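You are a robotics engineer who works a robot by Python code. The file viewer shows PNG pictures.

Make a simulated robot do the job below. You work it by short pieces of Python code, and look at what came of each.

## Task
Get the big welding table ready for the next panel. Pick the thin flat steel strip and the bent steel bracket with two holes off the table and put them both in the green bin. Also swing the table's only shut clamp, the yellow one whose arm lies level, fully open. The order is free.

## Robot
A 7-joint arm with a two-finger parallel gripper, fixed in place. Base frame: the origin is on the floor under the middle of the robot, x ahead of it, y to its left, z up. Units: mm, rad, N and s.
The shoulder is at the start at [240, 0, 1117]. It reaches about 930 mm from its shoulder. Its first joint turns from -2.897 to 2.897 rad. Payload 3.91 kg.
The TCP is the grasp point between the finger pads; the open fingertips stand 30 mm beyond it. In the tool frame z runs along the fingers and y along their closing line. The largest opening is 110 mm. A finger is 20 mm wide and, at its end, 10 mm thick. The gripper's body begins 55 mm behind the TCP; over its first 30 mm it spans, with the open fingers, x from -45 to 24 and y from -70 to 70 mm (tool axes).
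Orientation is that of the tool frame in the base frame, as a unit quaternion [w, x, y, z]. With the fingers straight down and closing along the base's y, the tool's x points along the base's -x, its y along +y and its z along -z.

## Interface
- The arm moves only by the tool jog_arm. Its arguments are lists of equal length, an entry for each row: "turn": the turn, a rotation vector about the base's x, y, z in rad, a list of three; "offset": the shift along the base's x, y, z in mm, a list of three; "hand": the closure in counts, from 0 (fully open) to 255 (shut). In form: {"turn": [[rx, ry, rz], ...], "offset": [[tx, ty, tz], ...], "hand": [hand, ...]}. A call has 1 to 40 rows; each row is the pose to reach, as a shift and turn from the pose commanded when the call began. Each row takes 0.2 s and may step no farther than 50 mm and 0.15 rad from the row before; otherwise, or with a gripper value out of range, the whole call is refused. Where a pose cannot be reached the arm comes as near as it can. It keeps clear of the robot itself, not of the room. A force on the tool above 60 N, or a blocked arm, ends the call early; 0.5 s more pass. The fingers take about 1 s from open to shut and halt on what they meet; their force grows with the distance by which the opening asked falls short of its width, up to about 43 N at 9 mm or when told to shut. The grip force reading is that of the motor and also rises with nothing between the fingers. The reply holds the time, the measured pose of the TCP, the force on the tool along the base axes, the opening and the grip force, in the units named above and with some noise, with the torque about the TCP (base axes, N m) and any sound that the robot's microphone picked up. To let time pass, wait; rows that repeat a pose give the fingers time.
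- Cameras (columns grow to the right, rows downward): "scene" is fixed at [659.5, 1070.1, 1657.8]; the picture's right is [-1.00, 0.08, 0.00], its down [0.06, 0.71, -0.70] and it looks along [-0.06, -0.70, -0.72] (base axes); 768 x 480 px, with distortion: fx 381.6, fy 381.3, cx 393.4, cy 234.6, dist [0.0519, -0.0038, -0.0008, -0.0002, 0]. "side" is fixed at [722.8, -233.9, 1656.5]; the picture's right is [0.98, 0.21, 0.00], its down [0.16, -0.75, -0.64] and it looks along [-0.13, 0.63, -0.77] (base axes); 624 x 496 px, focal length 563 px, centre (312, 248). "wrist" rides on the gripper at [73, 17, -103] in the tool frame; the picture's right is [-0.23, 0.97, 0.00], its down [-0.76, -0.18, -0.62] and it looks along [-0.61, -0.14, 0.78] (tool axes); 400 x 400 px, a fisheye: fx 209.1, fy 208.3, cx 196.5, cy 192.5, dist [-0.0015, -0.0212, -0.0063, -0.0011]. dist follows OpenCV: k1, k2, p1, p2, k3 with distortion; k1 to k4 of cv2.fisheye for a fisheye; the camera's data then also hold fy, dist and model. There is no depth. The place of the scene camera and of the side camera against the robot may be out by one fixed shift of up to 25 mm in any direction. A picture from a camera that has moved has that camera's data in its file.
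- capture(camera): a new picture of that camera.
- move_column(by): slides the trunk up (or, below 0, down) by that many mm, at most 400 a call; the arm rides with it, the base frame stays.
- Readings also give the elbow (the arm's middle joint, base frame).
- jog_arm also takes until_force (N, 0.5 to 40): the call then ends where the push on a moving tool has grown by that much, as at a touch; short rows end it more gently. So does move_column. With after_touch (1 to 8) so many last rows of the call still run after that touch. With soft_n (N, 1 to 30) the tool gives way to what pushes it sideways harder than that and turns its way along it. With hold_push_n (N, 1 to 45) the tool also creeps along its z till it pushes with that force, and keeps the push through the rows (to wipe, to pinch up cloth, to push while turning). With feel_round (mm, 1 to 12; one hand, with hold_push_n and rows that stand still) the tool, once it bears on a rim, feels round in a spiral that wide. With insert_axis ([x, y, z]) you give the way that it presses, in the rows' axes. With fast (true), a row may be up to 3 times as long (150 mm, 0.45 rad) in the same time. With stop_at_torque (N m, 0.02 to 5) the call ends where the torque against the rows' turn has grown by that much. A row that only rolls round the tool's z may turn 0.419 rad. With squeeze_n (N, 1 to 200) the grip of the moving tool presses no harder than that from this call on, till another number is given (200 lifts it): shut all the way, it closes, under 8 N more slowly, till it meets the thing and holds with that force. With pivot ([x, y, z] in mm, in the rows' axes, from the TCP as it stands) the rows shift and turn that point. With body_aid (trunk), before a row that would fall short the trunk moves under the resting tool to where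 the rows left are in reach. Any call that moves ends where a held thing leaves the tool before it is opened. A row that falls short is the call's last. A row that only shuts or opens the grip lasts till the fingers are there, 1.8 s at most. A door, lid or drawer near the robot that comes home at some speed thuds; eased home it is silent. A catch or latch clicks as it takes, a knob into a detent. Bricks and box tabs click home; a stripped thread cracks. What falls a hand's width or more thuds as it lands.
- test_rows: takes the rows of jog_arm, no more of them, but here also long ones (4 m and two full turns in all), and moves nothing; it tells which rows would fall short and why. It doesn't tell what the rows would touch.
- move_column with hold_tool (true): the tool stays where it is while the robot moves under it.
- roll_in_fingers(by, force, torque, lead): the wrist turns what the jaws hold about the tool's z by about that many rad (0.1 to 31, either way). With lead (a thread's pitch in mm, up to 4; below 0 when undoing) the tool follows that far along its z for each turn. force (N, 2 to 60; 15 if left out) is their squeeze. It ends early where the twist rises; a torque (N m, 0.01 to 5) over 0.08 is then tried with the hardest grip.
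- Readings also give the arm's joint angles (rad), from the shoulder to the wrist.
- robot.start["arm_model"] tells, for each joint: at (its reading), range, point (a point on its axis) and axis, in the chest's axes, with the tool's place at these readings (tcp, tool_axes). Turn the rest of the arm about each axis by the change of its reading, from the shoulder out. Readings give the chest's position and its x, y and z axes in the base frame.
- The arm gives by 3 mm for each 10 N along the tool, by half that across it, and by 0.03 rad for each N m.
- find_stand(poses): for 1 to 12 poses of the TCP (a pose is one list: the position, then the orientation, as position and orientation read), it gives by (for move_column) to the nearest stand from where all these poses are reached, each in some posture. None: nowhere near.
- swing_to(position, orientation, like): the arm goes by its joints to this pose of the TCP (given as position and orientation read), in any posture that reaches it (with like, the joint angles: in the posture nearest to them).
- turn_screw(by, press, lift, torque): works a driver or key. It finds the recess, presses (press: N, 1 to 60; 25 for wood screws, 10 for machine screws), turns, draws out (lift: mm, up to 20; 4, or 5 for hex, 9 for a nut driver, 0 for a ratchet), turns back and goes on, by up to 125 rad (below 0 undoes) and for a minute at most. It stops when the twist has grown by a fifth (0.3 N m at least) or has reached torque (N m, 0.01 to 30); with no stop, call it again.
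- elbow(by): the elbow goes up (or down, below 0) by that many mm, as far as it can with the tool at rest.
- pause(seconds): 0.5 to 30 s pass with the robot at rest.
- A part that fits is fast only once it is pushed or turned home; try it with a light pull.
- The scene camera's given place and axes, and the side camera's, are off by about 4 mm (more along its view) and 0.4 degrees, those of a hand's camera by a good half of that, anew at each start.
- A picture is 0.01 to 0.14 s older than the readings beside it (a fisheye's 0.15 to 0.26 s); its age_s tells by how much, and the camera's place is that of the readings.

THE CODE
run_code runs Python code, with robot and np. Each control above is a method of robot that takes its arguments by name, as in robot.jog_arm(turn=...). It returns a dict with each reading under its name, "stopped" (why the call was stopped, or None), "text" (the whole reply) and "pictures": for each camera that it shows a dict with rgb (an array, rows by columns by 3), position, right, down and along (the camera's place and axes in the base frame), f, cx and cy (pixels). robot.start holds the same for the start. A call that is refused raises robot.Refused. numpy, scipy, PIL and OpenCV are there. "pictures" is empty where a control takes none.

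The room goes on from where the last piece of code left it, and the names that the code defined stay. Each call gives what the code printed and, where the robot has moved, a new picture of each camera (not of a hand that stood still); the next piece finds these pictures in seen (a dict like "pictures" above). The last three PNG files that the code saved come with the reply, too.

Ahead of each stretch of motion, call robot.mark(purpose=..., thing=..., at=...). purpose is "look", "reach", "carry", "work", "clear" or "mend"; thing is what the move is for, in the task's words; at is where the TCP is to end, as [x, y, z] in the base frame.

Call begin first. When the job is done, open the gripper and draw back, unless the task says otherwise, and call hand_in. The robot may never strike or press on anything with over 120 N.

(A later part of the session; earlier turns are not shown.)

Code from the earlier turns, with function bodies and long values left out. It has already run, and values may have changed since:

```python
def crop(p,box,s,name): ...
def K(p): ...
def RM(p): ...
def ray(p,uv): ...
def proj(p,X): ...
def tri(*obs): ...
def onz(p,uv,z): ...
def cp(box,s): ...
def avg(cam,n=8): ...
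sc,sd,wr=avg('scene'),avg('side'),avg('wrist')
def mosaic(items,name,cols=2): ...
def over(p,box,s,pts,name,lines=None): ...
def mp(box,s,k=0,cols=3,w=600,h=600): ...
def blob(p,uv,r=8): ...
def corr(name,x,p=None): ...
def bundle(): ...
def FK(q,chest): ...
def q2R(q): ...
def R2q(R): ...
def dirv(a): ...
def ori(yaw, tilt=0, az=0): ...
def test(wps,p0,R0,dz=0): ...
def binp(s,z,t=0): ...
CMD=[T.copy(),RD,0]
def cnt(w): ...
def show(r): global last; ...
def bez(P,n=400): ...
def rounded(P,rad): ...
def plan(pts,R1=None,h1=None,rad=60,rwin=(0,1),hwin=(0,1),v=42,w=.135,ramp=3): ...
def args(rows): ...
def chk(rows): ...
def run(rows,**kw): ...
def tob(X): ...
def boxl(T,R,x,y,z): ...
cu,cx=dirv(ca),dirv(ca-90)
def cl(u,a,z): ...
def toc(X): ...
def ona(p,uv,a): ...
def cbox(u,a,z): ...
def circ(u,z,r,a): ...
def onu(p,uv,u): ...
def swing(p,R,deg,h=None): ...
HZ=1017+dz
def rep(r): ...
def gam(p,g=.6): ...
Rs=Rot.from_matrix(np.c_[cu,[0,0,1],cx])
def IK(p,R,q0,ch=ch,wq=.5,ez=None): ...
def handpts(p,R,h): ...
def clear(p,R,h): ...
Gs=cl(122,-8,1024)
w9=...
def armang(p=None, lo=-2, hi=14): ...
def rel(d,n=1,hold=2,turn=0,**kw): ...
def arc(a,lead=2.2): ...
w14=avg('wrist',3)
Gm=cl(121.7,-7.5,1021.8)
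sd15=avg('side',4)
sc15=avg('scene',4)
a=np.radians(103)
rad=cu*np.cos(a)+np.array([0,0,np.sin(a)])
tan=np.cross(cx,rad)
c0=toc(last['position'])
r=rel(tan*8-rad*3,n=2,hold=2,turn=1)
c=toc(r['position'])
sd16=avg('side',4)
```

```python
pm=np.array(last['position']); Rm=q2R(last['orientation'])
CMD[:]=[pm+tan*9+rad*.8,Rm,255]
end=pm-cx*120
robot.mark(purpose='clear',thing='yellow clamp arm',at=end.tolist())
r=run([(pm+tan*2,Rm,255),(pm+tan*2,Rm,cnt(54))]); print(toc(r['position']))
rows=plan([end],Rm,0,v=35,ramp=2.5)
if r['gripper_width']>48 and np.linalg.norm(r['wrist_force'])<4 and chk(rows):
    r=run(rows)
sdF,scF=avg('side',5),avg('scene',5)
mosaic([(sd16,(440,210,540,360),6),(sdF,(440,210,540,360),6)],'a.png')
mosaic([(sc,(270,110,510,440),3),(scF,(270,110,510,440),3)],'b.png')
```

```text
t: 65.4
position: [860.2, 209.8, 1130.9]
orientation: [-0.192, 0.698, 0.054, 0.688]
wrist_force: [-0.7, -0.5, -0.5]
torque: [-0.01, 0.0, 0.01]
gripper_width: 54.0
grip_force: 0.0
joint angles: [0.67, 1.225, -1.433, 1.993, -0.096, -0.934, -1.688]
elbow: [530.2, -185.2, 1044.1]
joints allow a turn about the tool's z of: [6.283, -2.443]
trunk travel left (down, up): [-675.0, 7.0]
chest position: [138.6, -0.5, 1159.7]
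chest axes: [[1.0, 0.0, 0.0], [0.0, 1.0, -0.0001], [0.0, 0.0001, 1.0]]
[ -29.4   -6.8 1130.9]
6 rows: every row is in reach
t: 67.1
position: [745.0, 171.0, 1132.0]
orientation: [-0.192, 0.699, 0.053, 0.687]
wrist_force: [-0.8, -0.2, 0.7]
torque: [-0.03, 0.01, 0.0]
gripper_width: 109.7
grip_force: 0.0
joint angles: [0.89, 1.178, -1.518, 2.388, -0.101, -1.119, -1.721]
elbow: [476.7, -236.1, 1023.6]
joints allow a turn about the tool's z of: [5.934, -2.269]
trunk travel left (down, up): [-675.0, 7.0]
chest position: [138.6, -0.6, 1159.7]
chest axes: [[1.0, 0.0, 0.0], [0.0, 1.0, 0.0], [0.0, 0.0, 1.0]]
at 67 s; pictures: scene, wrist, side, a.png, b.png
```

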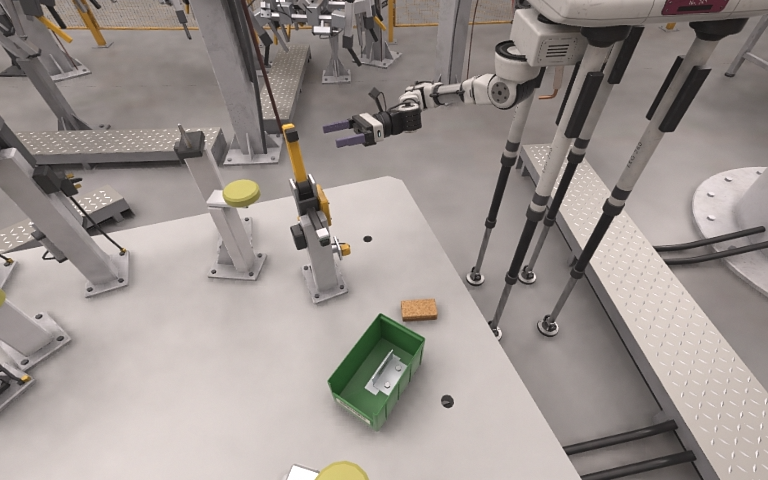

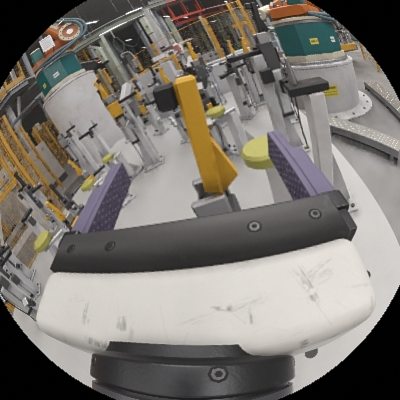

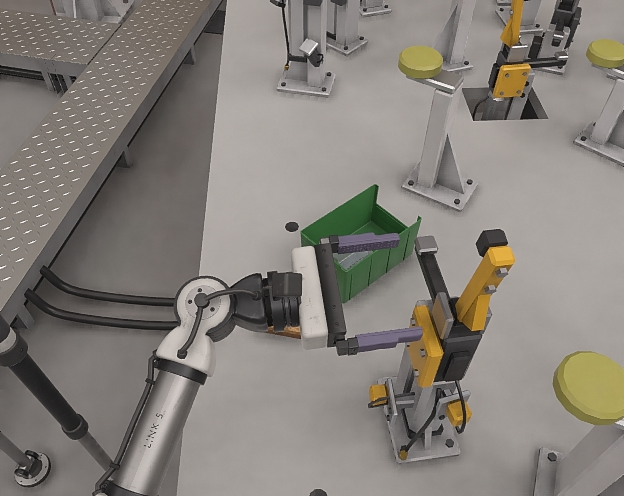

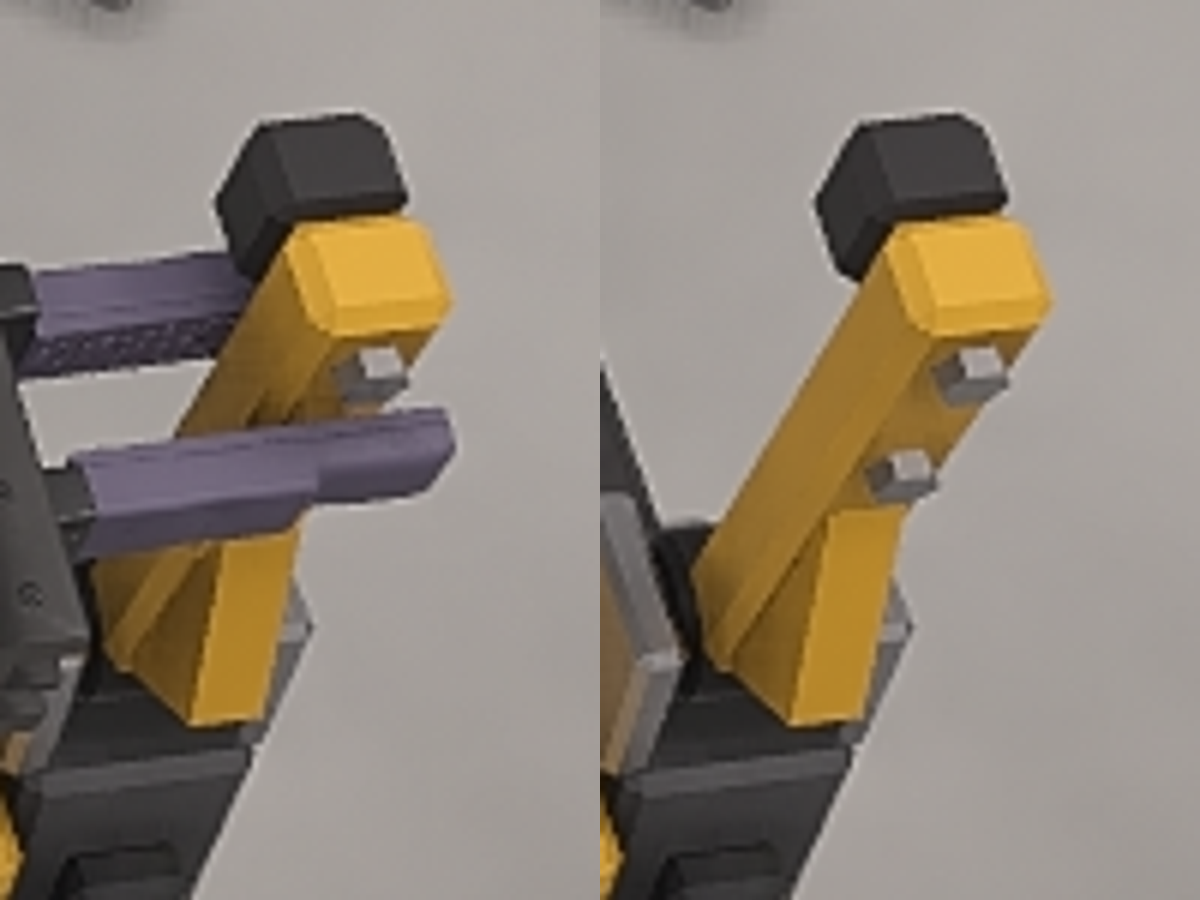

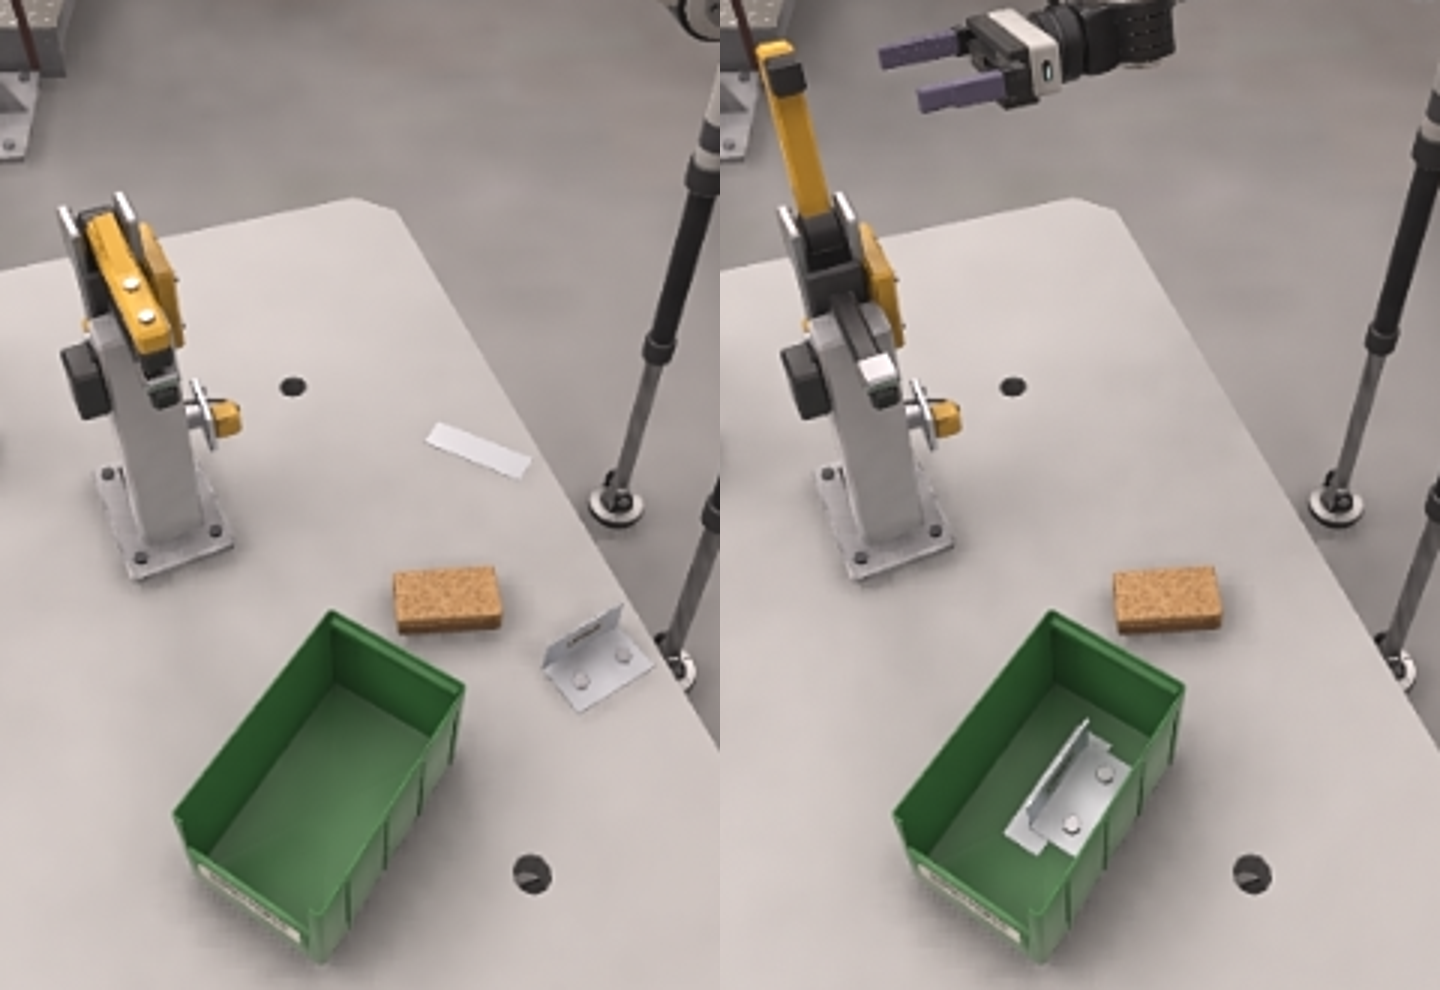

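Request:
hand_in()

```text
Handed in.
```

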